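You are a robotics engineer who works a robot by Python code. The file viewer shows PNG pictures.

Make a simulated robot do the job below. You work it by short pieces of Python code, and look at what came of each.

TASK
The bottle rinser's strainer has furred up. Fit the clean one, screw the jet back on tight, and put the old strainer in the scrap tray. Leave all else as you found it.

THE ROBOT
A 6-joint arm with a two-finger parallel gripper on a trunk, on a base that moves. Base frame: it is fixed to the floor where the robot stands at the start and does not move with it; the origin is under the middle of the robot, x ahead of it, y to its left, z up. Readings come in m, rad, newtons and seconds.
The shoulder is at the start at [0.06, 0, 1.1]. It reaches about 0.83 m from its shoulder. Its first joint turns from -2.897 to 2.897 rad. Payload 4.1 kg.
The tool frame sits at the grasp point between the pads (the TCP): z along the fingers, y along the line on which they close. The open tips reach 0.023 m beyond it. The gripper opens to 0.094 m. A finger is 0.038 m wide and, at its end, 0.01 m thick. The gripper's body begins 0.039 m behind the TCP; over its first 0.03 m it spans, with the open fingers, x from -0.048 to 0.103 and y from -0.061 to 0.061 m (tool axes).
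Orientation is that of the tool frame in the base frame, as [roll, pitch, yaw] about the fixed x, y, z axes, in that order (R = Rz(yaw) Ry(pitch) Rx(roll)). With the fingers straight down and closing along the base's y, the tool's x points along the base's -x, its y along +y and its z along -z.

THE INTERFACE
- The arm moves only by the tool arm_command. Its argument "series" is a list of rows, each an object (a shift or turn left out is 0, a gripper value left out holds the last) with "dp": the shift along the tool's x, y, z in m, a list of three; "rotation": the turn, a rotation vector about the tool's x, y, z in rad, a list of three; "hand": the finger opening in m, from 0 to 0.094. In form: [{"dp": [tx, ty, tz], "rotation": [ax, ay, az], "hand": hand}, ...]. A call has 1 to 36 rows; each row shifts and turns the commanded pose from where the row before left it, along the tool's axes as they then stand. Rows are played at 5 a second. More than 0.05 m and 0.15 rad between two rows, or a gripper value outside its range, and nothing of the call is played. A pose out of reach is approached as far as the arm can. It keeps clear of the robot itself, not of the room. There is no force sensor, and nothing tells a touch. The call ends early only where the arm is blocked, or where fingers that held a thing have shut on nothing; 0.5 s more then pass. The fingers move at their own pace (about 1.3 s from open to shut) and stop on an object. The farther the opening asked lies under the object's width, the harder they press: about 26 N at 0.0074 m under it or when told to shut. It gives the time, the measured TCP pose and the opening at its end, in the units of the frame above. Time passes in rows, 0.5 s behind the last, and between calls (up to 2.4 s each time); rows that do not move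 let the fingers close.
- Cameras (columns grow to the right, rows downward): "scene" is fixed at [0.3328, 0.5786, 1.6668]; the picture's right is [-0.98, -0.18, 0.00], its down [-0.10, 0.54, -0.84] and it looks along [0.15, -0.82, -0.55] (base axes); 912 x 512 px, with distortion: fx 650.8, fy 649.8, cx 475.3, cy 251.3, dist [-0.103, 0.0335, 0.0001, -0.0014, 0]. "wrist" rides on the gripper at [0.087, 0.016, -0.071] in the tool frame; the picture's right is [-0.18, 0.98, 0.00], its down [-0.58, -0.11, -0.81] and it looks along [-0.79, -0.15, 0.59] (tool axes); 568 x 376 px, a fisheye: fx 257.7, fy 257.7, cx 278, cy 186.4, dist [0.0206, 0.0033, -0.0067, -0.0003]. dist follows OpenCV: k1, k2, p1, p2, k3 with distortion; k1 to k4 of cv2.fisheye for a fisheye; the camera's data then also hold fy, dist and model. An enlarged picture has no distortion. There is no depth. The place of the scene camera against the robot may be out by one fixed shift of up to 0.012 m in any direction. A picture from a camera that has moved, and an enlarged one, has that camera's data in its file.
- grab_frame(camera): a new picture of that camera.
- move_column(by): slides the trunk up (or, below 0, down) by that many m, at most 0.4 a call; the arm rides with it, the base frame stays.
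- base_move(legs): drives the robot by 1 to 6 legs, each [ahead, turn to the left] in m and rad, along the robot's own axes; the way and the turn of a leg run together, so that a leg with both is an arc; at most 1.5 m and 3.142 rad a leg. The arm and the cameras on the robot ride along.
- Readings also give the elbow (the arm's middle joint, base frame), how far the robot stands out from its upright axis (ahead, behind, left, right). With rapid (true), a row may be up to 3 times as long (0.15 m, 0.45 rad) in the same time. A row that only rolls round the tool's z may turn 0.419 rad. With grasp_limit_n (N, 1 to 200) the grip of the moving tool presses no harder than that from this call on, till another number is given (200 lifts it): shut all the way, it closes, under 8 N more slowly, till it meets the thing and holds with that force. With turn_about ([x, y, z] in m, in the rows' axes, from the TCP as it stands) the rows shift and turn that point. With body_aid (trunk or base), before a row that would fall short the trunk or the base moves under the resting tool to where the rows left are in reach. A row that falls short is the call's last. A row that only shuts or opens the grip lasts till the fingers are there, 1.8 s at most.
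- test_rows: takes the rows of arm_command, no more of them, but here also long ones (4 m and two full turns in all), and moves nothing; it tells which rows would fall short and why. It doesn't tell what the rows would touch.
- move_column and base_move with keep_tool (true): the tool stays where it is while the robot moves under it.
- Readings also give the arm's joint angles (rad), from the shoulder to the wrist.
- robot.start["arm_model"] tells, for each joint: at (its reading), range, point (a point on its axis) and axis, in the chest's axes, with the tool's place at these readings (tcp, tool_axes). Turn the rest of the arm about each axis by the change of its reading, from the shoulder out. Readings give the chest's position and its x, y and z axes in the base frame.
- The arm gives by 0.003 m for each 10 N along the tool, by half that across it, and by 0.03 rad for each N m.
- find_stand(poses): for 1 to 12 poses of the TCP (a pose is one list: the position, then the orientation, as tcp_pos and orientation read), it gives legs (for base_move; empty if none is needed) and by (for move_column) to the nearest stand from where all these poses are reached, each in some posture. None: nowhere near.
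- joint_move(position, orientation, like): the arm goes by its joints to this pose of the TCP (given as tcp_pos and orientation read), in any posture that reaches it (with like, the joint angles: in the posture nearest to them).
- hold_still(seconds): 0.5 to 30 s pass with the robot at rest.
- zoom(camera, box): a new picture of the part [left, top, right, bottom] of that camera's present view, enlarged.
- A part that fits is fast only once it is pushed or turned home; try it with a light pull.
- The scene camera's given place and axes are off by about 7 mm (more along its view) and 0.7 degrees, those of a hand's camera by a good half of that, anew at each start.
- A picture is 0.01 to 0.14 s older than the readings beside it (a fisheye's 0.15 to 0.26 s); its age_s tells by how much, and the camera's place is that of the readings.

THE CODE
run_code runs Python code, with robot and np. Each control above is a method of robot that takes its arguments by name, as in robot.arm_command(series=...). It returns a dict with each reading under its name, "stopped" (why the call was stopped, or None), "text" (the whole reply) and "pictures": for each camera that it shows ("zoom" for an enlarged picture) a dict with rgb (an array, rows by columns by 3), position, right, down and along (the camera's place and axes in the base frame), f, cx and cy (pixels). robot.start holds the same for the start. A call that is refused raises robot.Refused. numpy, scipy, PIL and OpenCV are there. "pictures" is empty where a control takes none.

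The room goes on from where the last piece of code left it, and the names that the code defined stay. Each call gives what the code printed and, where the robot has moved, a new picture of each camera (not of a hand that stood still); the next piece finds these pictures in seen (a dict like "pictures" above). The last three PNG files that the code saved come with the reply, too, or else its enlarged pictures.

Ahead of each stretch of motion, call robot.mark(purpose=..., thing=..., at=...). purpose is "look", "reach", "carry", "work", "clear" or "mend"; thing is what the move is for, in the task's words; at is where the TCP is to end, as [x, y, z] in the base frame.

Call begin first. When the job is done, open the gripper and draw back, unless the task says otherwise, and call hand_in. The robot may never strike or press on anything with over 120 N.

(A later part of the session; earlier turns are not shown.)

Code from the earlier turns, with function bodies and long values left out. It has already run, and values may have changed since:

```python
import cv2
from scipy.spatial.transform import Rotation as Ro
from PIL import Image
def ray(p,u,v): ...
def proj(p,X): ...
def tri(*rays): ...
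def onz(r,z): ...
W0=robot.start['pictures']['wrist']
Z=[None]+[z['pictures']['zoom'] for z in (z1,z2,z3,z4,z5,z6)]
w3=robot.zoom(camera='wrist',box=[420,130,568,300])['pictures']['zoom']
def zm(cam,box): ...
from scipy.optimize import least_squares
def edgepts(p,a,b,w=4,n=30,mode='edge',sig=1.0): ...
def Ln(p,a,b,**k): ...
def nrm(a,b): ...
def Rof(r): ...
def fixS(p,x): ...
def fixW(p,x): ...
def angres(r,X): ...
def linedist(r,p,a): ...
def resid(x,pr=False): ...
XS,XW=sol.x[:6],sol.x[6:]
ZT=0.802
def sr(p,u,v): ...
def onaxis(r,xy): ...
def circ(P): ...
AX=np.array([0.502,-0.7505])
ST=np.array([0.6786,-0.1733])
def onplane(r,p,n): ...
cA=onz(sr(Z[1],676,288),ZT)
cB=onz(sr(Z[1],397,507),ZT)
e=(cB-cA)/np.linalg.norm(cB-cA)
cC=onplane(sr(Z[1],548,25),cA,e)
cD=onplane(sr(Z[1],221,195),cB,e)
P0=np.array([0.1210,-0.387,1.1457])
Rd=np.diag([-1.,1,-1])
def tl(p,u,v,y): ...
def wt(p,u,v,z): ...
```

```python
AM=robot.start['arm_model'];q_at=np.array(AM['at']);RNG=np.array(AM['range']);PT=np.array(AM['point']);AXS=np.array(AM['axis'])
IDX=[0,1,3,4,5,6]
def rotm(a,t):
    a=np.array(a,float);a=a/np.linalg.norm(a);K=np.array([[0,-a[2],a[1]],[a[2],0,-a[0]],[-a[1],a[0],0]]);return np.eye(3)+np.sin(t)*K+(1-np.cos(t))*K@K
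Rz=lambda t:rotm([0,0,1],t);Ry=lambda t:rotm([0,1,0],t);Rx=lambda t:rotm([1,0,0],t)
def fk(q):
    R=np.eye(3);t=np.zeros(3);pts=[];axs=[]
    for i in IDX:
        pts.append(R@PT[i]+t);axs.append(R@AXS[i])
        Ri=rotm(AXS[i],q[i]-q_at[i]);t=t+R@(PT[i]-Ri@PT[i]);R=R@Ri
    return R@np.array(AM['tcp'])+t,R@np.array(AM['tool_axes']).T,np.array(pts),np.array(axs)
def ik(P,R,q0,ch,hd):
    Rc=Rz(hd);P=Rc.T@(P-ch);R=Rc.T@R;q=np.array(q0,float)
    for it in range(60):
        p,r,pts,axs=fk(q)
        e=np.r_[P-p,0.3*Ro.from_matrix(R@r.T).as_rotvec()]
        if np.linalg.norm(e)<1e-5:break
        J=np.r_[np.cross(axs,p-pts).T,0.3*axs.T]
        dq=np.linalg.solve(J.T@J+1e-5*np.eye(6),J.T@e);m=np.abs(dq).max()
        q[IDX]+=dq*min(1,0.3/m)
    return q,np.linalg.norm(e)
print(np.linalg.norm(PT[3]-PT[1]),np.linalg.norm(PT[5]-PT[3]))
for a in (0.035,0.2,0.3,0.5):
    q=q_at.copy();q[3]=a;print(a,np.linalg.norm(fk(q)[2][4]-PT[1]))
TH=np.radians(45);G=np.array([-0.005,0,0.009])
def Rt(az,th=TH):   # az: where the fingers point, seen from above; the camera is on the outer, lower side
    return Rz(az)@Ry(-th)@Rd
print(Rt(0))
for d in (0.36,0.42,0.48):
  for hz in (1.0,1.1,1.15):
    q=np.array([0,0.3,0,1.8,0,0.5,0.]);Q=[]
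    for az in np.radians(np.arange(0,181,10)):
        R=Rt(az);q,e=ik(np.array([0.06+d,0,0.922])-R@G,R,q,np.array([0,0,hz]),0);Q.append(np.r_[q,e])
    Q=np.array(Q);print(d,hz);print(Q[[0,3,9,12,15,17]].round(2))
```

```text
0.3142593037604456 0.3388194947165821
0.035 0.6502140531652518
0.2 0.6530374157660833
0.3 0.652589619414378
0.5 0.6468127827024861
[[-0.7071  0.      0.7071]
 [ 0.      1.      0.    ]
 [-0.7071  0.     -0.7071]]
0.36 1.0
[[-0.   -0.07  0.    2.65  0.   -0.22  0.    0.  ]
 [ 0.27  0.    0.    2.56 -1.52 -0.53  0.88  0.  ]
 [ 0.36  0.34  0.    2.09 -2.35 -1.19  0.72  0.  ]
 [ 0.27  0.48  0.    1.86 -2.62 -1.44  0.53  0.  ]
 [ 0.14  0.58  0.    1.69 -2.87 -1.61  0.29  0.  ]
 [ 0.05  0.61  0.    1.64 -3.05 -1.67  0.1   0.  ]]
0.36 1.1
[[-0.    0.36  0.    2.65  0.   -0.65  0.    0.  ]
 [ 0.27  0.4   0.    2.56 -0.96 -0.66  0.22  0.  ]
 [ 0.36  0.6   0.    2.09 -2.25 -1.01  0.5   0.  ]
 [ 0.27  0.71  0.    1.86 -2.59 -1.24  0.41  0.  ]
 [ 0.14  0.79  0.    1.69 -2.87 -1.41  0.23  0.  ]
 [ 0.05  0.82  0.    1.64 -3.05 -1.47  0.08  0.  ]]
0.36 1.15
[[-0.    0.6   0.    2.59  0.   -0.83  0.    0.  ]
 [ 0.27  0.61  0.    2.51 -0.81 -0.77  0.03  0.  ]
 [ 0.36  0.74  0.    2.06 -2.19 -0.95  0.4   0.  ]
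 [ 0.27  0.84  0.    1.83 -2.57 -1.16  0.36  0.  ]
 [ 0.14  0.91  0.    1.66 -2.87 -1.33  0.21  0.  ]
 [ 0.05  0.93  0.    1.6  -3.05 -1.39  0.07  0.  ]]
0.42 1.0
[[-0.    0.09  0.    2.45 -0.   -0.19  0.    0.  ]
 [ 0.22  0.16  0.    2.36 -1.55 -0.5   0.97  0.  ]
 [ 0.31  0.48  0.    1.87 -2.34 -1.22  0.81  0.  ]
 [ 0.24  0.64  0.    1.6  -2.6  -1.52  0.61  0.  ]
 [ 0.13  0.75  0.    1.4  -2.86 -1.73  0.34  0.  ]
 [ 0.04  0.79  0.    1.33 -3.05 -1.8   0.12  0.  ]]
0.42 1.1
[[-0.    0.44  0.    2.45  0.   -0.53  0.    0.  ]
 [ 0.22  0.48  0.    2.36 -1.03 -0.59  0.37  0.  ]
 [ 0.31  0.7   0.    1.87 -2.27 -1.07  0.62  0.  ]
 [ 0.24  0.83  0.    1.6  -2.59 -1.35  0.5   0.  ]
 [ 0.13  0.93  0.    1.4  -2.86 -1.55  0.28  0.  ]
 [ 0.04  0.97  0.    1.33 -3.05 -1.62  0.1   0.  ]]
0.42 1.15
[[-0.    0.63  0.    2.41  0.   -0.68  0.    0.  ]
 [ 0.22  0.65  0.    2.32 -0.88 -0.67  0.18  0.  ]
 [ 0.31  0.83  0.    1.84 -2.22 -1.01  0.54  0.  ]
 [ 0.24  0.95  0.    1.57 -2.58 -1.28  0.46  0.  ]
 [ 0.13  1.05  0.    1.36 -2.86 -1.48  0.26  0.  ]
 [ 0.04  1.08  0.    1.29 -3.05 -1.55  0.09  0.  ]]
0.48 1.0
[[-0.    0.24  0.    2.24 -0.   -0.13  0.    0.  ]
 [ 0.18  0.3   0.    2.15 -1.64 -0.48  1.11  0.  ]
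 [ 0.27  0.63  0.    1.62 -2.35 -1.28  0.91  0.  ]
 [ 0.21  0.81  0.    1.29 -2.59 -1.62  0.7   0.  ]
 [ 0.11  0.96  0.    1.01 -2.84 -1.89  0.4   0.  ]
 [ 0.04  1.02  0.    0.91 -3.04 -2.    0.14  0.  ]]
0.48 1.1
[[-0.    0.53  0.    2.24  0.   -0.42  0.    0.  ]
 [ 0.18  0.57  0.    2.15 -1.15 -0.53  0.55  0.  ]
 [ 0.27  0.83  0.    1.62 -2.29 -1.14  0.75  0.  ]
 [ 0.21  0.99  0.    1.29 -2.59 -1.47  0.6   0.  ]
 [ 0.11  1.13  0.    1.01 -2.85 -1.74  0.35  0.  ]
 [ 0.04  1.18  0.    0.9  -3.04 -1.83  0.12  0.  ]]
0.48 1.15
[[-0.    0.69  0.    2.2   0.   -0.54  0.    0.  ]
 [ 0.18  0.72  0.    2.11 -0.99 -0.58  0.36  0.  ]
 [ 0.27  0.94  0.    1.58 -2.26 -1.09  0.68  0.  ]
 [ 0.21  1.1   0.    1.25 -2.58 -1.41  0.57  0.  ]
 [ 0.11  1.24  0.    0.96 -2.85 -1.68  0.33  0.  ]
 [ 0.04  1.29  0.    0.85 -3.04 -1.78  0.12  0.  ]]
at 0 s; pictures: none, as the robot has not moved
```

```python
def wr(p,u,v): return ray(fixW(p,XW),u,v)
print('base side',onplane(wr(w3,314,100),np.array([0,-0.255,0]),np.array([0,1.,0])))
print('chest',[onplane(wr(w3,*p),np.array([0,-0.12,0]),np.array([0,1.,0])) for p in [(418,177),(441,189)]])
print('legs',onz(wr(W0,500,75),0),onz(wr(W0,160,42),0))
AX=np.array([0.501,-0.7505])
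B=np.array([0.158,-0.448]);hd=np.arctan2(B[1],B[0]);ch=np.r_[B,1.1];S=B+0.06*np.array([np.cos(hd),np.sin(hd)])
a0=np.arctan2(*(AX-S)[::-1]);print(hd,np.linalg.norm(B),S,np.linalg.norm(AX-S),np.degrees(a0))
q=np.array([-0.6,0.3,0,1.8,0,-0.5,0.])
for az in (0,-30,-60,-90,-120,-145):
    R=Rt(a0+np.radians(az));q,e=ik(np.r_[AX,0.922]-R@G,R,q,ch,hd);print(az,q.round(2),round(e,4))
q=np.array([-0.6,0.3,0,1.8,-1,-0.5,0.5])
for n,P,az in [('old',[*AX,0.925],-5),('up',[*AX,1.0],-5),('mid',[0.62,-0.9,0.98],-10),('tray',[0.73,-0.98,0.86],-20),('mid',[0.62,-0.9,0.98],-10),('up',[*AX,1.0],-5),('m',[0.5,-0.6,1.03],-20),('m',[0.5,-0.4,1.03],-30),('clean',[*ST,0.86],-32)]:
    R=Rt(np.radians(az));q,e=ik(np.array(P)-R@[0.005,0,0.009],R,q,ch,hd);print(n,q.round(2),round(e,4))
```

```text
base side [ 0.0414 -0.255   0.3799]
chest [array([ 0.1658, -0.12  ,  0.8878]), array([ 0.1656, -0.12  ,  0.9524])]
legs [0.7579 0.9089 0.    ] [ 0.3463 -1.0227  0.    ]
-1.2317372480675732 0.4750452610015176 [ 0.178  -0.5046] 0.40599515890597165 -37.2800549596481
0 [-0.58  0.42  0.    2.5   0.   -0.56  0.  ] 0.0
-30 [-0.81  0.46  0.    2.41  1.01 -0.61 -0.33] 0.0
-60 [-0.91  0.55  0.    2.19  1.78 -0.79 -0.56] 0.0
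-90 [-0.9   0.68  0.    1.93  2.26 -1.06 -0.59] 0.0
-120 [-0.82  0.8   0.    1.67  2.59 -1.32 -0.48] 0.0
-145 [-0.73  0.89  0.    1.5   2.82 -1.49 -0.31] 0.0
old [-0.36  0.43  0.    2.38 -1.11 -0.59  0.41] 0.0
up [-0.36  0.19  0.    2.39 -1.49 -0.53  0.86] 0.0
mid [-0.36  0.67  0.    1.67 -1.85 -0.49  1.36] 0.0
tray [-0.45  1.29  0.    0.87 -2.23 -0.39  1.95] 0.0
mid [-0.36  0.67  0.    1.67 -1.85 -0.49  1.36] 0.0
up [-0.36  0.19  0.    2.39 -1.49 -0.53  0.86] 0.0
m [-0.98 -0.19  0.    2.69  0.46 -0.16 -0.38] 0.0
m [-1.91  0.01  0.    2.49  1.89 -0.77 -0.94] 0.0
clean [-2.03  1.11  0.    1.25  2.09 -0.92 -1.06] 0.0
at 0 s; pictures: none, as the robot has not moved
```

```python
St=np.array([0.182,-0.500])
def f(x):
    t,L=x;s=0.12;p=np.array([s/t*np.sin(t),s/t*(1-np.cos(t))])+(L+0.06)*np.array([np.cos(t),np.sin(t)]);return p-St
t,L=least_squares(f,[-1.3,0.4]).x;print(t,L)
robot.mark(purpose='reach',thing='jet',at=[0.501,-0.75,0.925])
r=robot.base_move(legs=[[0.12,float(t)],[float(L),0]]);print(r['text'])
```

```text
-1.3527283035664275 0.3809244721950292
t: 5.7
tcp_pos: [-0.1794, -0.6457, 1.145]
orientation: [-3.139, 0.0, 1.8]
opening: 0.0939
joint angles: [1.415, 0.091, 0.0, 1.841, 0.0, 1.21, -1.414]
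elbow: [0.1235, -0.5247, 1.4084]
trunk travel left (down, up): [-0.53, 0.06]
robot x, y, heading: [0.17, -0.4391, -1.339]
stands out: [0.255, 0.255, 0.268, 0.449]
chest position: [0.1716, -0.4382, 1.1002]
chest axes: [[0.227, -0.9739, 0.0008], [0.9739, 0.227, 0.0], [-0.0002, 0.0007, 1.0]]
at 6 s; pictures: scene, wrist
```

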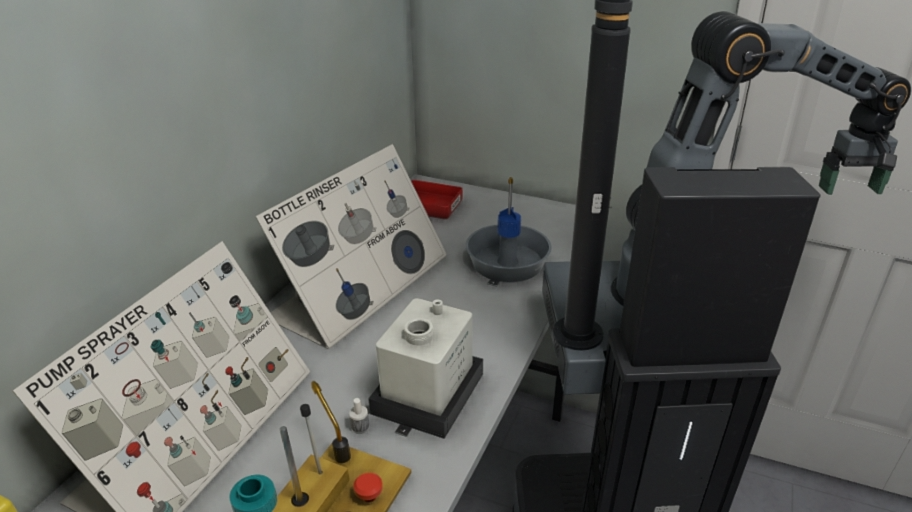

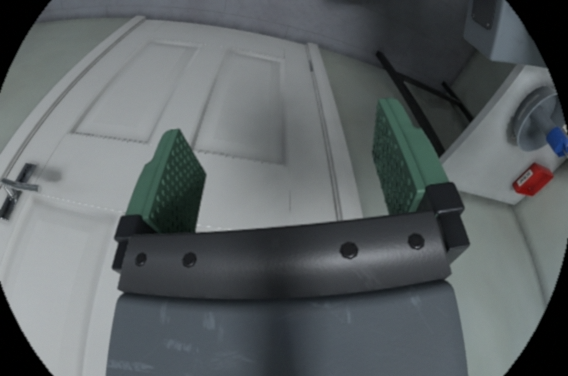

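```python
r1=r;W1=seen['wrist'];S1=seen['scene']
print('post',onz(sr(S1,578,333),0.955))
ch=np.array(r['chest position']);hd=np.arctan2(r['chest axes'][0][1],r['chest axes'][0][0]);print(Rz(-hd)@(onz(sr(S1,578,333),0.955)-ch))
Z.append(zm('scene',[805,115,905,200])) #13
w4=zm('wrist',[500,85,568,200])
for w in (Z[13],w4): print({a:b for a,b in w.items() if a!='rgb'})
R1=Rof(r1);P1=np.array(r1['tcp_pos'])
print(proj(fixS(Z[13],XS),[P1+R1@[x,y,0.022] for x in(-.019,.019) for y in (-.057,-.047,.047,.057)]))
print(proj(fixW(w4,XW),[[*AX,z] for z in (0.802,0.892,0.934,1.033)]))
```

```text
post [ 0.3208 -0.3196  0.955 ]
[-0.0816  0.1722 -0.1452]
{'position': array([0.3328, 0.5786, 1.6668]), 'right': array([-0.9843, -0.1765,  0.    ]), 'down': array([-0.097 ,  0.5412, -0.8353]), 'along': array([ 0.1474, -0.8222, -0.5498]), 'f': 3697.9, 'cx': -1790.9, 'cy': 814.0, 'age_s': 0.093}
{'position': array([-0.1823, -0.5563,  1.217 ]), 'right': array([ 0.9991,  0.0425, -0.0005]), 'down': array([ 0.0255, -0.5912,  0.8061]), 'along': array([ 0.0339, -0.8054, -0.5917]), 'f': 253.8, 'cx': 23.6, 'cy': 544.0, 'age_s': 0.202}
[[550.9681 422.547 ]
 [521.8983 423.0695]
 [247.7977 427.9966]
 [218.5479 428.5223]
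 [618.1718 473.8375]
 [588.3493 474.3896]
 [307.1281 479.5952]
 [277.1161 480.1507]]
[[422.8759 425.6381]
 [480.3026 457.645 ]
 [513.1475 475.9512]
 [613.0239 531.6175]]
at 6 s; pictures: 019_zoom.png, 020_zoom.png
```

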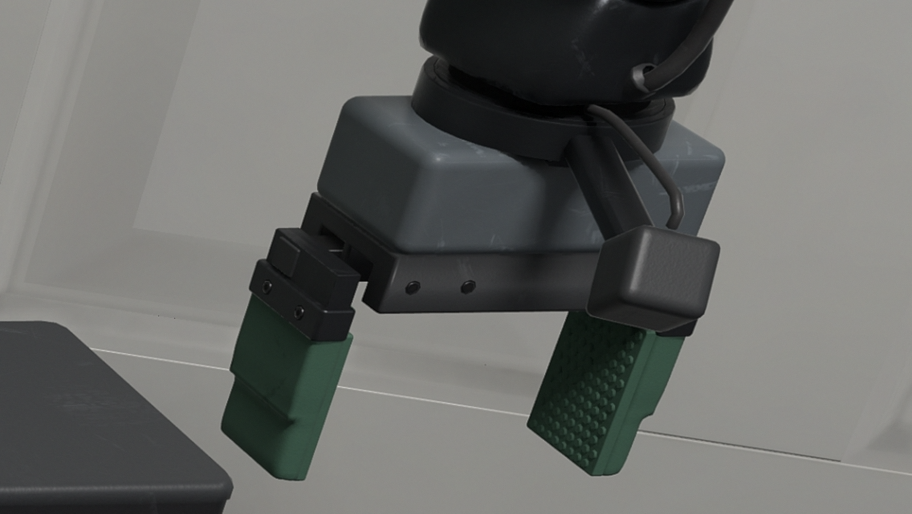

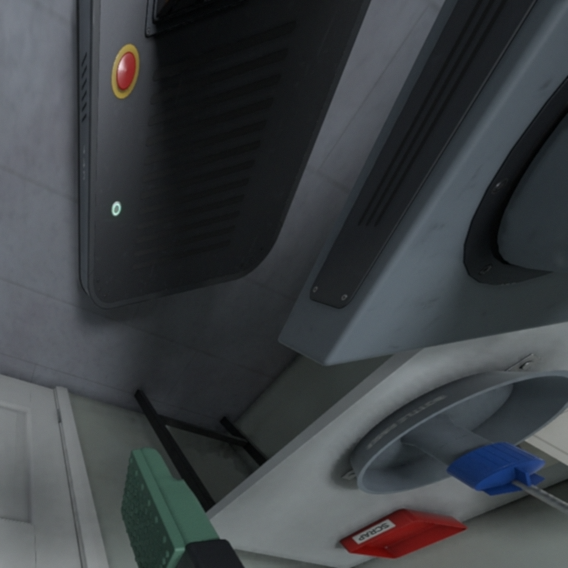

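```python
r=robot.base_move(legs=[[-0.012,0.6]]);print(r['text'])
```

```text
t: 7.9
tcp_pos: [-0.0063, -0.7973, 1.1446]
orientation: [3.141, 0.001, 2.4]
opening: 0.0939
joint angles: [1.415, 0.089, 0.0, 1.845, 0.0, 1.208, -1.415]
elbow: [0.1733, -0.5244, 1.4077]
trunk travel left (down, up): [-0.53, 0.06]
robot x, y, heading: [0.1636, -0.432, -0.745]
stands out: [0.263, 0.258, 0.268, 0.448]
chest position: [0.1653, -0.4298, 1.0996]
chest axes: [[0.7376, -0.6753, 0.0002], [0.6753, 0.7376, 0.0], [-0.0002, 0.0002, 1.0]]
at 8 s; pictures: scene, wrist
```

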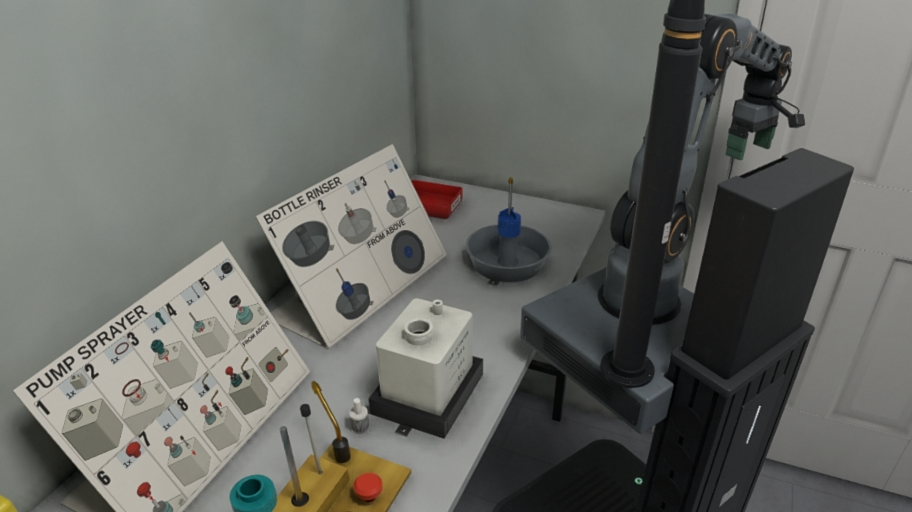

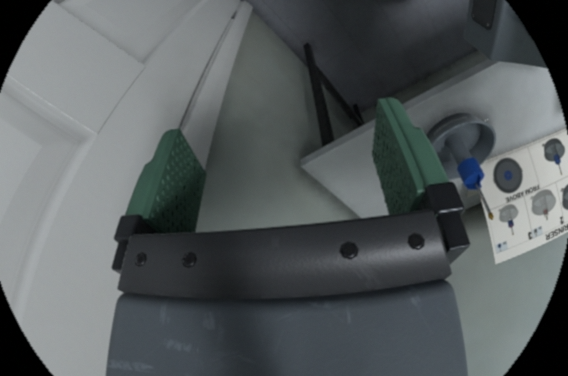

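```python
r2=r;W2=seen['wrist']
Z.append(zm('scene',[715,85,815,170])) #14
w5=zm('wrist',[440,130,520,230])
w6=zm('wrist',[280,130,340,190])
R2=Rof(r2);P2=np.array(r2['tcp_pos'])
print(proj(fixS(Z[14],XS),[P2+R2@[x,y,0.022] for x in(-.019,.019) for y in (-.057,-.047,.047,.057)]))
print(proj(fixW(w5,XW),[[*AX,z] for z in (0.802,0.892,0.934,1.033)]), proj(fixW(w5,XW),[cA,cC]))
print(proj(fixW(w6,XW),[[0.2718,-1.0683,0.802]]))
```

```text
[[384.4647 350.6601]
 [369.2666 356.6678]
 [220.8604 415.3318]
 [204.4575 421.8158]
 [475.4683 382.414 ]
 [460.323  388.6496]
 [312.3256 449.5823]
 [295.956  456.3219]]
[[ 76.7884 119.0469]
 [157.4555 230.3966]
 [201.6196 291.3589]
 [327.8529 465.6062]] [[163.1408 225.4017]
 [363.7324 673.8956]]
[[202.5879 345.2397]]
at 8 s; pictures: 023_zoom.png, 024_zoom.png, 025_zoom.png
```

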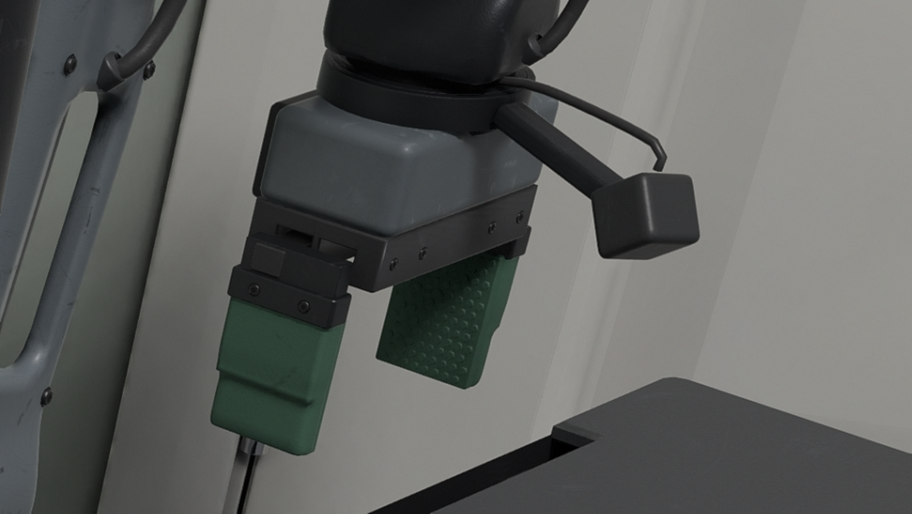

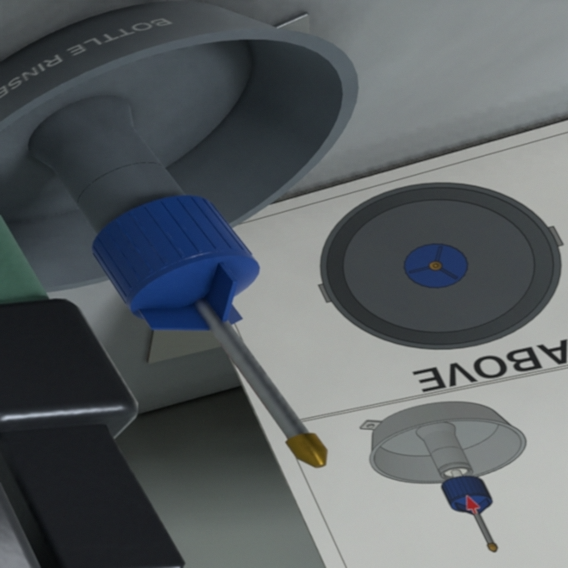

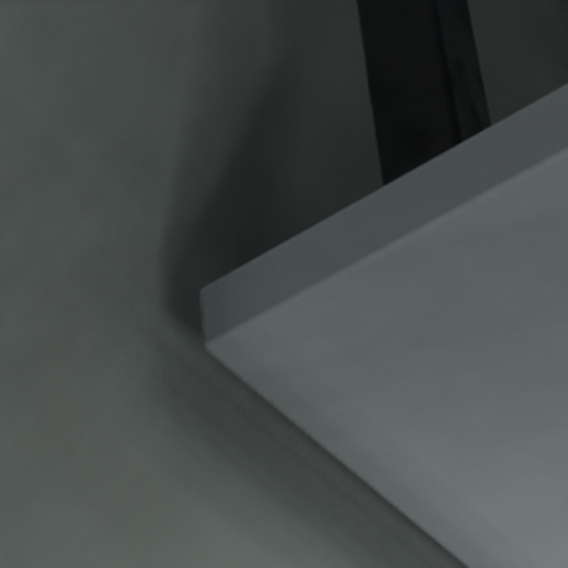

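```python
print(tri(sr(Z[5],460,41),wr(w5,325,465)))
def base_of(r): return np.array(r['chest position']),np.arctan2(r['chest axes'][0][1],r['chest axes'][0][0])
ch,hd=base_of(r);S=ch[:2]+0.06*np.array([np.cos(hd),np.sin(hd)]);a0=np.arctan2(*(AX-S)[::-1]);print(S,np.linalg.norm(AX-S),np.degrees(a0))
def boxpts(x,y,z,n=4): return np.array([[a,b,c] for a in np.linspace(*x,n) for b in np.linspace(*y,n+1) for c in np.linspace(*z,n)])
def handpts(op):
    h=op/2
    return np.r_[boxpts((-.026,.026),(-.048,.048),(-.093,-.039),6),boxpts((-.048,-.026),(-.023,.023),(-.085,-.05)),boxpts((.078,.115),(0,.036),(-.1,-.06)),
      boxpts((-.019,.019),(h,h+.013),(-.04,.023)),boxpts((-.019,.019),(-h-.013,-h),(-.04,.023)),boxpts((-.035,.035),(-.04,.04),(-.21,-.1))]
def fkw(q):
    p,R,pts,_=fk(q);Rc=Rz(hd);return Rc@p+ch,Rc@R,pts@Rc.T+ch
def segd(P,a,b):
    a=np.array(a,float);b=np.array(b,float);t=np.clip((P-a)@(b-a)/((b-a)@(b-a)),0,1);return np.linalg.norm(P-a-t[:,None]*(b-a),axis=1)
def cardd(P):
    e1=cB-cA;e2=cC-cA;a=np.clip((P-cA)@e1/(e1@e1),0,1);b=np.clip((P-cA)@e2/(e2@e2),0,1);return np.linalg.norm(P-cA-a[:,None]*e1-b[:,None]*e2,axis=1)
def out(az): return -np.array([np.cos(az),np.sin(az),0])
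q=np.array([-0.1,0.3,0,1.8,0,-0.5,0.])
for az in (0,-30,-60,-90,-120,-140):
    R=Rt(a0+np.radians(az));q,e=ik(np.r_[AX,0.922]-R@G,R,q,ch,hd);print(az,q.round(2),round(e,4))
azS=a0-np.radians(140)
Rp=Rt(azS+0.25,np.radians(25));Pp=np.r_[AX,1.085]+0.04*out(azS)
qp,e=ik(Pp,Rp,q,ch,hd);print(qp,e)
qn=np.array(r['joint angles'])
for s in np.linspace(0,1,11):
    p,R,pts=fkw(qn+(qp-qn)*s);H=handpts(.094)@R.T+p
    print(round(s,1),p,'low %.3f spike %.3f card %.3f wall %.3f'%(H[:,2].min(),segd(H,[*AX,.8],[*AX,1.033]).min(),cardd(H).min(),((H[:,:2]-[0.2718,-1.0683])@[0.207,0.978]).min()),segd(p[None],P2,Pp))
```

```text
(array([ 0.5018, -0.7513,  1.0322]), [6.240238616963941e-05, 6.240238616958518e-05])
[ 0.2096 -0.4703] 0.404281574583744 -43.87131347210971
0 [ 0.02  0.42  0.    2.5   0.   -0.56  0.  ] 0.0
-30 [-0.21  0.45  0.    2.41  1.01 -0.61 -0.33] 0.0
-60 [-0.31  0.55  0.    2.2   1.78 -0.79 -0.56] 0.0
-90 [-0.3   0.67  0.    1.93  2.26 -1.05 -0.59] 0.0
-120 [-0.22  0.8   0.    1.67  2.59 -1.32 -0.48] 0.0
-140 [-0.14  0.87  0.    1.54  2.77 -1.46 -0.35] 0.0
[-0.1543  0.4529  0.      1.5844  2.8403 -1.4339 -0.6781] 3.801990372598425e-08
0.0 [-0.0068 -0.7966  1.1446] low 1.122 spike 0.462 card 0.686 wall 0.147 [0.0009]
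0.1 [ 0.0598 -0.8947  1.1497] low 1.113 spike 0.412 card 0.635 wall 0.061 [0.1031]
0.2 [ 0.1318 -0.9723  1.1709] low 1.129 spike 0.390 card 0.600 wall 0.002 [0.1897]
0.3 [ 0.1996 -1.0262  1.1971] low 1.137 spike 0.367 card 0.570 wall -0.031 [0.2551]
0.4 [ 0.2585 -1.0569  1.2165] low 1.141 spike 0.305 card 0.516 wall -0.040 [0.2966]
0.5 [ 0.3096 -1.0658  1.22  ] low 1.143 spike 0.261 card 0.445 wall -0.027 [0.3118]
0.6 [ 0.3571 -1.0524  1.2046] low 1.142 spike 0.227 card 0.376 wall -0.002 [0.2995]
0.7 [ 0.4052 -1.0148  1.1734] low 1.116 spike 0.196 card 0.308 wall 0.031 [0.2598]
0.8 [ 0.4545 -0.9509  1.1354] low 1.080 spike 0.164 card 0.238 wall 0.092 [0.1941]
0.9 [ 0.5018 -0.8616  1.1023] low 1.057 spike 0.067 card 0.170 wall 0.183 [0.1056]
1.0 [ 0.5409 -0.7532  1.085 ] low 1.056 spike 0.055 card 0.124 wall 0.298 [0.]
at 8 s; pictures: none, as the robot has not moved
```

```python
from scipy.interpolate import CubicSpline, PchipInterpolator
AX=np.array([0.5015,-0.751])
def rows_of(P,R,poses):
    rows=[]
    for p in poses:
        row={'dp':(R.T@(p[0]-P)).tolist(),'rotation':Ro.from_matrix(R.T@p[1]).as_rotvec().tolist()}
        if len(p)>2 and p[2] is not None: row['hand']=float(p[2])
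        rows.append(row);P,R=p[0],p[1]
    return rows
def resample(fn,dp=0.04,dr=0.14,N=400,ease=(2,3)):
    ss=np.linspace(0,1,N);Ps=[fn(s) for s in ss]
    c=np.r_[0,np.cumsum([max(np.linalg.norm(b[0]-a[0])/dp,np.linalg.norm(Ro.from_matrix(a[1].T@b[1]).as_rotvec())/dr,1e-9) for a,b in zip(Ps,Ps[1:])])]
    n=1
    while True:
        i=np.arange(n);w=np.minimum(1,np.minimum((i+1)/(ease[0]+1),(n-i)/(ease[1]+1)))
        if w.sum()>=c[-1]:break
        n+=1
    return [fn(s) for s in np.interp(np.cumsum(w)/w.sum()*c[-1],c,ss)]
Rg=Rt(azS);Pg=np.r_[AX,0.922]-Rg@G
Ppre=Pg+0.028*out(azS)+[0,0,0.04]
qpre,e=ik(Ppre,Rg,q,ch,hd)
Rm=Rt(azS+0.3,np.radians(35));qm,e=ik(Pg+0.045*out(azS)+[0,0.01,0.14],Rm,qpre,ch,hd)
print(qpre,qm)
Qs=np.array([qn,[0.55,0.12,0,2.15,0.75,0,-0.95],qm,qpre]);sp=PchipInterpolator([0,0.38,0.83,1],Qs)
dP=P2-fkw(qn)[0]
def fn(s):
    p,R,_=fkw(sp(s));return p,R
path=resample(fn,dp=0.047,dr=0.146,ease=(1,2));print(len(path))
q=qn
for p,R in path:
    H=handpts(.094)@R.T+p;q,e=ik(p,R,q,ch,hd)
    print(p.round(3),q.round(2),'low %.3f spike %.3f card %.3f wall %.3f'%(H[:,2].min(),segd(H,[*AX,.8],[*AX,1.033]).min(),cardd(H).min(),((H[:,:2]-[0.2718,-1.0683])@[0.207,0.978]).min()))
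if len(path)<=36:
    t=robot.test_rows(series=rows_of(P2,R2,path));print(t)
```

```text
[-0.1708  0.8508  0.      1.4167  2.7938 -1.5923 -0.3788] [-0.2282  0.5728  0.      1.5074  2.7418 -1.5393 -0.6343]
27
[ 0.01  -0.809  1.134] [ 1.37  0.09  0.    1.88  0.02  1.15 -1.39] low 1.110 spike 0.445 card 0.666 wall 0.138
[ 0.046 -0.832  1.116] [ 1.28  0.09  0.    1.94  0.06  1.04 -1.34] low 1.088 spike 0.409 card 0.626 wall 0.121
[ 0.085 -0.853  1.1  ] [ 1.18  0.09  0.    1.99  0.11  0.92 -1.28] low 1.069 spike 0.372 card 0.587 wall 0.107
[ 0.126 -0.872  1.089] [ 1.09  0.09  0.    2.03  0.18  0.8  -1.23] low 1.054 spike 0.335 card 0.547 wall 0.096
[ 0.168 -0.89   1.082] [ 0.99  0.1   0.    2.07  0.25  0.66 -1.18] low 1.044 spike 0.300 card 0.509 wall 0.087
[ 0.212 -0.906  1.079] [ 0.89  0.1   0.    2.1   0.35  0.53 -1.12] low 1.038 spike 0.268 card 0.473 wall 0.081
[ 0.256 -0.92   1.081] [ 0.79  0.1   0.    2.13  0.46  0.37 -1.07] low 1.039 spike 0.241 card 0.439 wall 0.077
[ 0.296 -0.931  1.087] [ 0.69  0.11  0.    2.14  0.57  0.22 -1.02] low 1.046 spike 0.216 card 0.413 wall 0.077
[ 0.329 -0.938  1.096] [ 0.6   0.12  0.    2.15  0.69  0.08 -0.97] low 1.050 spike 0.195 card 0.390 wall 0.079
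[ 0.356 -0.944  1.108] [ 0.51  0.12  0.    2.15  0.8  -0.06 -0.93] low 1.050 spike 0.176 card 0.373 wall 0.082
[ 0.377 -0.949  1.12 ] [ 0.44  0.14  0.    2.13  0.93 -0.19 -0.91] low 1.054 spike 0.144 card 0.364 wall 0.085
[ 0.393 -0.953  1.132] [ 0.37  0.15  0.    2.1   1.06 -0.31 -0.89] low 1.061 spike 0.118 card 0.340 wall 0.090
[ 0.407 -0.954  1.141] [ 0.31  0.17  0.    2.07  1.2  -0.42 -0.87] low 1.066 spike 0.100 card 0.317 wall 0.097
[ 0.419 -0.952  1.148] [ 0.25  0.19  0.    2.03  1.34 -0.54 -0.85] low 1.071 spike 0.093 card 0.295 wall 0.108
[ 0.429 -0.946  1.15 ] [ 0.19  0.21  0.    1.99  1.49 -0.65 -0.84] low 1.076 spike 0.091 card 0.273 wall 0.123
[ 0.44  -0.937  1.15 ] [ 0.13  0.24  0.    1.94  1.64 -0.76 -0.82] low 1.080 spike 0.087 card 0.251 wall 0.127
[ 0.451 -0.923  1.145] [ 0.08  0.27  0.    1.9   1.79 -0.87 -0.81] low 1.083 spike 0.092 card 0.229 wall 0.136
[ 0.463 -0.904  1.138] [ 0.02  0.3   0.    1.84  1.94 -0.98 -0.79] low 1.085 spike 0.100 card 0.208 wall 0.150
[ 0.477 -0.881  1.128] [-0.03  0.33  0.    1.79  2.09 -1.09 -0.78] low 1.080 spike 0.105 card 0.187 wall 0.170
[ 0.493 -0.853  1.117] [-0.08  0.37  0.    1.74  2.25 -1.19 -0.76] low 1.071 spike 0.080 card 0.166 wall 0.195
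[ 0.51  -0.823  1.106] [-0.13  0.41  0.    1.68  2.4  -1.29 -0.74] low 1.063 spike 0.043 card 0.147 wall 0.226
[ 0.528 -0.79   1.094] [-0.17  0.45  0.    1.62  2.54 -1.4  -0.71] low 1.056 spike 0.026 card 0.127 wall 0.259
[ 0.547 -0.758  1.08 ] [-0.21  0.51  0.    1.55  2.68 -1.49 -0.68] low 1.047 spike 0.046 card 0.110 wall 0.294
[ 0.559 -0.743  1.048] [-0.23  0.63  0.    1.48  2.76 -1.56 -0.59] low 1.018 spike 0.054 card 0.081 wall 0.311
[ 0.555 -0.745  1.006] [-0.21  0.74  0.    1.44  2.79 -1.58 -0.48] low 0.975 spike 0.050 card 0.052 wall 0.309
[ 0.546 -0.75   0.978] [-0.19  0.82  0.    1.42  2.79 -1.59 -0.41] low 0.942 spike 0.046 card 0.042 wall 0.304
[ 0.539 -0.754  0.965] [-0.17  0.85  0.    1.42  2.79 -1.59 -0.38] low 0.926 spike 0.039 card 0.040 wall 0.300
{'stopped': None, 'text': 'every row is in reach', 'every row is in reach': '', 'pictures': {}}
at 8 s; pictures: scene, wrist
```

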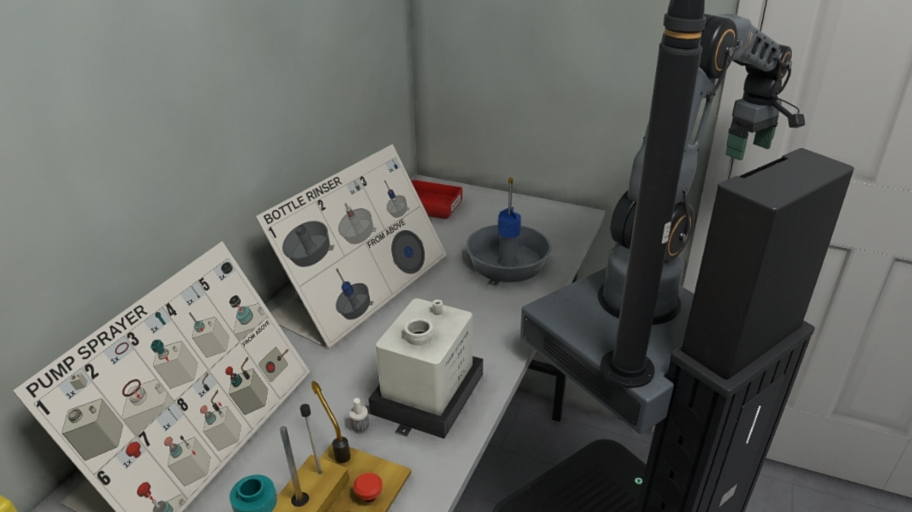

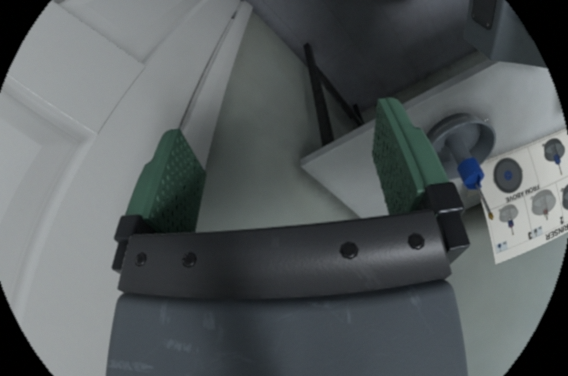

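```python
def gp(az,z,xy=None):
    R=Rt(az);return np.r_[AX if xy is None else xy,z]-R@G,R
ext=[gp(azS+np.radians(a),0.922) for a in (0,35,70,105,140,175,210,245,280)]
print(robot.test_rows(series=rows_of(P2,R2,path+ext))['text'])
```

```text
every row is in reach
at 8 s; pictures: scene, wrist
```

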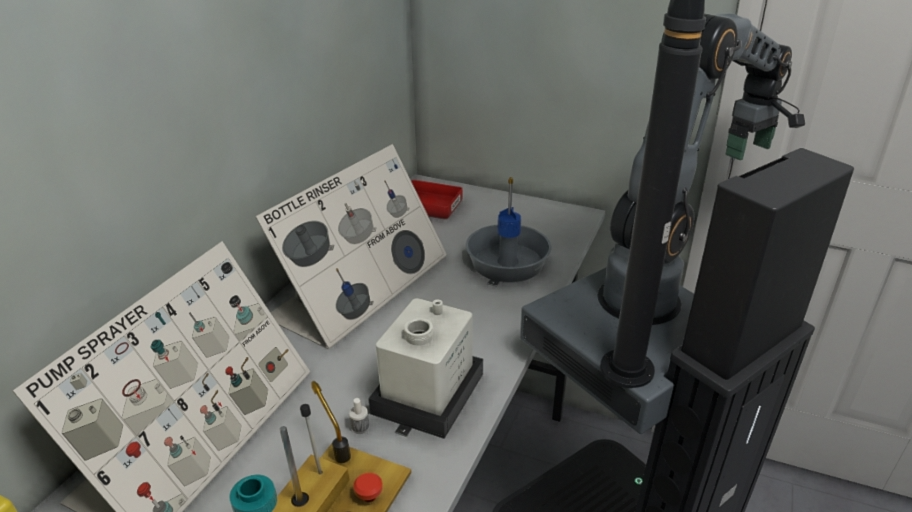

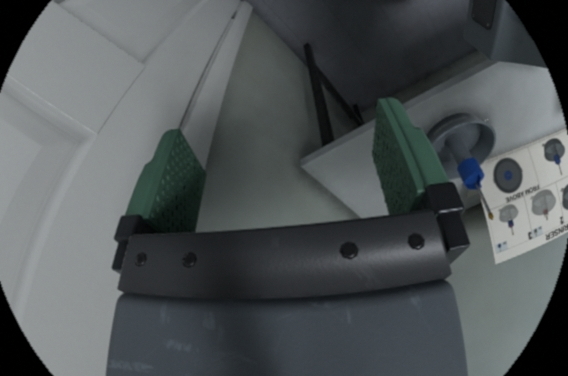

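```python
qm,e=ik(Pg+0.048*out(azS)+[0,0.003,0.15],Rm,qpre,ch,hd)
Qs=np.array([qn,[0.55,0.10,0,2.17,0.75,0,-0.95],qm,qpre]);sp=PchipInterpolator([0,0.38,0.83,1],Qs)
path=resample(fn,dp=0.047,dr=0.146,ease=(1,2))
print(len(path),min(segd(handpts(.094)@R.T+p,[*AX,.8],[*AX,1.033]).min() for p,R in path))
CMD=[P2,R2];LOG=[]
def play(poses,**kw):
    global CMD,r
    assert len(poses)<=36,len(poses)
    r=robot.arm_command(series=rows_of(CMD[0],CMD[1],poses),**kw)
    CMD=[np.array(poses[-1][0]),poses[-1][1]];LOG.append((CMD,r))
    print(r['text']);print('stopped',r['stopped'],'err mm',(np.array(r['tcp_pos'])-CMD[0])*1000,'rot',Ro.from_matrix(Rof(r)@CMD[1].T).as_rotvec())
    return r
def test(poses): return robot.test_rows(series=rows_of(CMD[0],CMD[1],poses))['text']
robot.mark(purpose='reach',thing='jet',at=Pg.tolist())
r=play(path)
```

```text
28 0.03932978952642578
t: 13.9
tcp_pos: [0.537, -0.7547, 0.9644]
orientation: [3.135, 0.787, -0.071]
opening: 0.0939
joint angles: [-0.173, 0.848, 0.0, 1.428, 2.789, -1.587, -0.375]
elbow: [0.4298, -0.6112, 1.2775]
joints allow a turn about the tool's z of: [3.316, -2.618]
trunk travel left (down, up): [-0.53, 0.06]
robot x, y, heading: [0.1637, -0.432, -0.745]
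stands out: [0.652, 0.258, 0.268, 0.268]
chest position: [0.1653, -0.4298, 1.0996]
chest axes: [[0.7368, -0.6761, 0.0002], [0.6761, 0.7368, 0.0], [-0.0001, 0.0002, 1.0]]
stopped None err mm [-2.313  -1.1412 -0.4284] rot [-0.0045  0.0019  0.0012]
at 14 s; pictures: scene, wrist
```

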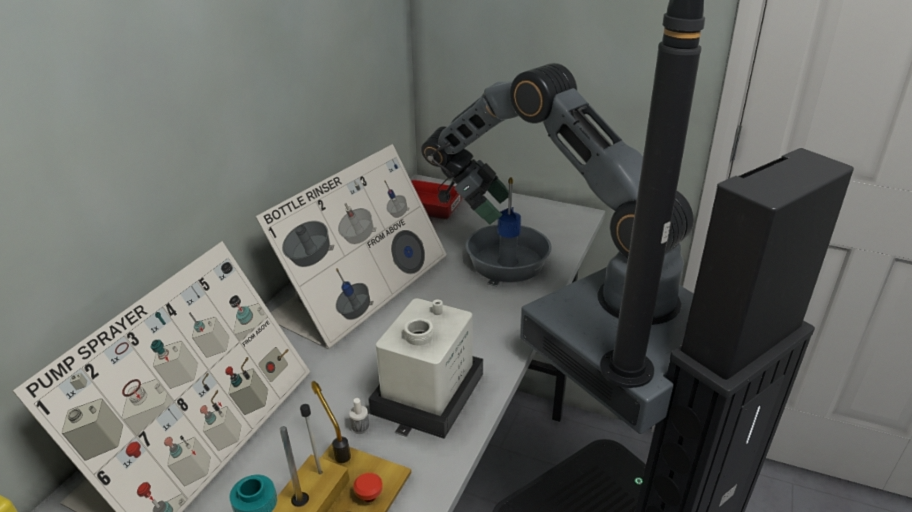

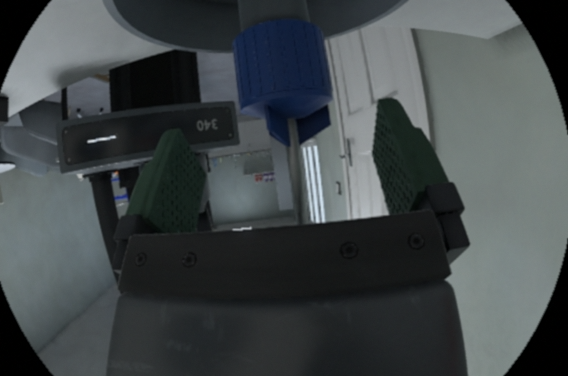

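```python
r3=r;W3=seen['wrist'];R3=Rof(r3);P3=np.array(r3['tcp_pos'])
Z.append(zm('scene',[455,165,545,250])) #15
w7=zm('wrist',[195,0,375,180])
w8=zm('wrist',[110,60,470,300])
def cyl(xy,rad,z,n=72): t=np.linspace(0,2*np.pi,n);return np.c_[xy[0]+rad*np.cos(t),xy[1]+rad*np.sin(t),np.full(n,z)]
def seg(a,b,n=20): return np.linspace(a,b,n)
def fing(P,R,op):
    L=[]
    for s in(-1,1):
        for y in (op/2,op/2+.01):
            c=[[-.019,s*y,-.02],[-.019,s*y,.023],[.019,s*y,.023],[.019,s*y,-.02]]
            L.append(np.vstack([seg(c[i],c[i+1]) for i in range(3)])@R.T+P)
    return L
def ov(p,lines,name,sc=1):
    im=cv2.resize(p['rgb'],None,fx=sc,fy=sc,interpolation=cv2.INTER_CUBIC)
    im=(255*(im/255.)**0.7).astype(np.uint8)
    for L in lines:
        uv=(proj(p,L)+.5)*sc-.5
        cv2.polylines(im,[np.clip(uv*16,-1e5,1e5).astype(np.int32)],False,(255,60,60),1,cv2.LINE_AA,4)
    Image.fromarray(im).save(name)
L=fing(P3,R3,.094)+[cyl(AX,.027,.892),cyl(AX,.027,.931),seg([*AX,.85],[*AX,1.0325])]
ov(fixS(Z[15],XS),L,'a.png');ov(fixW(w7,XW),L,'b.png');ov(fixW(w8,XW),L,'c.png',2)
print({a:b for a,b in w7.items() if a!='rgb'},{a:b for a,b in w8.items() if a!='rgb'})
for rr,W in ((robot.start,W0),(r1,W1),(r2,W2),(r3,W3),(r3,w7)):
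    print(Rof(rr).T@(W['position']-rr['tcp_pos']),Rof(rr).T@W['along'],Rof(rr).T@W['right'])
```

```text
{'position': array([ 0.649 , -0.7756,  0.9532]), 'right': array([-0.1932, -0.9719,  0.1342]), 'down': array([0.1662, 0.1024, 0.9808]), 'along': array([-0.967 ,  0.2118,  0.1417]), 'f': 632.9, 'cx': 259.8, 'cy': 583.5, 'age_s': 0.188} {'position': array([ 0.649 , -0.7756,  0.9532]), 'right': array([-0.1932, -0.9719,  0.1342]), 'down': array([0.1662, 0.1024, 0.9808]), 'along': array([-0.967 ,  0.2118,  0.1417]), 'f': 308.7, 'cx': 256.5, 'cy': 296.2, 'age_s': 0.188}
[ 0.0873  0.0163 -0.0723] [-0.7934 -0.1479  0.5905] [-0.1844  0.9828 -0.0017]
[ 0.0877  0.0173 -0.072 ] [-0.792  -0.1484  0.5921] [-0.1856  0.9826 -0.002 ]
[ 0.0866  0.0177 -0.0715] [-0.7915 -0.148   0.5931] [-0.1837  0.9829  0.0001]
[ 0.0878  0.0134 -0.0722] [-0.7919 -0.1466  0.5928] [-0.1824  0.9832 -0.0006]
[ 0.0878  0.0134 -0.0722] [-0.7919 -0.1466  0.5928] [-0.1824  0.9832 -0.0006]
at 14 s; pictures: a.png, b.png, c.png
```

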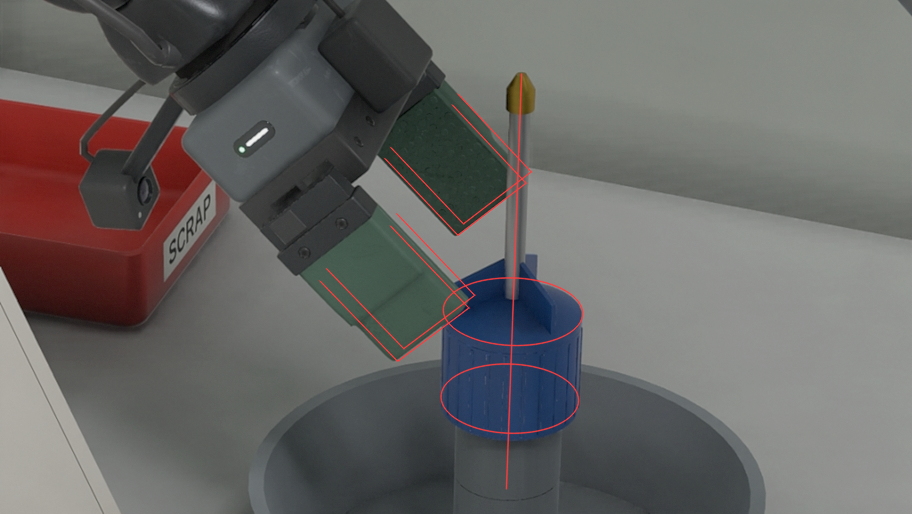

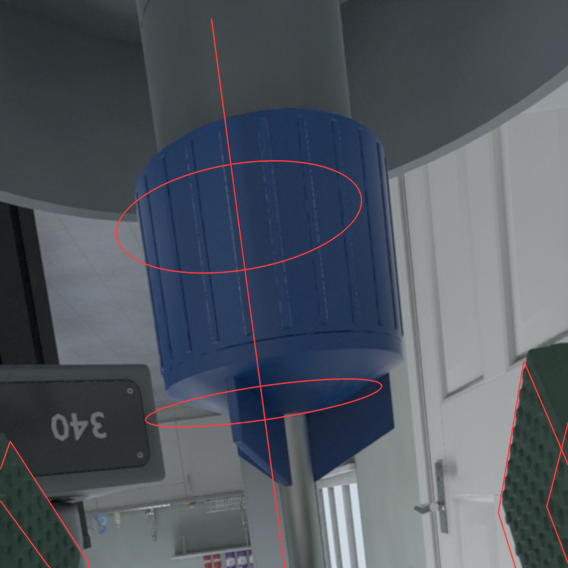

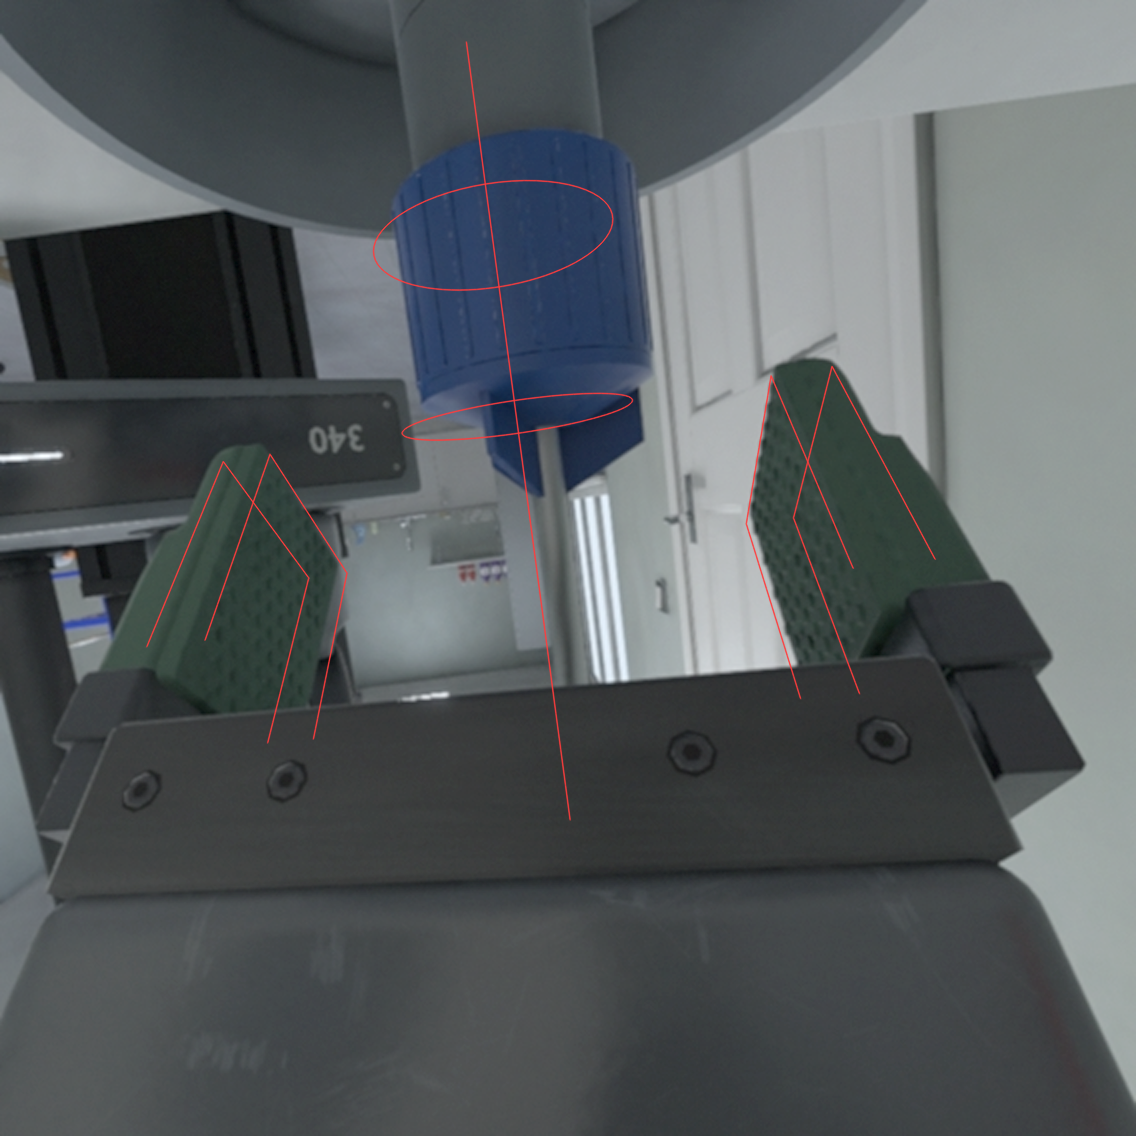

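```python
g=robot.grab_frame(camera='wrist');print(g['text'],g.keys())
w9=zm('wrist',[100,115,230,310]);w10=zm('wrist',[330,85,480,295])
def sv(p,name,sc=2,gam=0.6):
    im=cv2.resize(p['rgb'],None,fx=sc,fy=sc,interpolation=cv2.INTER_CUBIC);Image.fromarray((255*(im/255.)**gam).astype(np.uint8)).save(name)
sv(w9,'a.png');sv(w10,'b.png');sv(w7,'c.png')
print(w9['position'],w9['f'],w10['f'])
```

```text
taken dict_keys(['stopped', 'text', 'taken', 'pictures'])
[ 0.649  -0.7756  0.9532] 591.6 518.7
at 14 s; pictures: a.png, b.png, c.png
```

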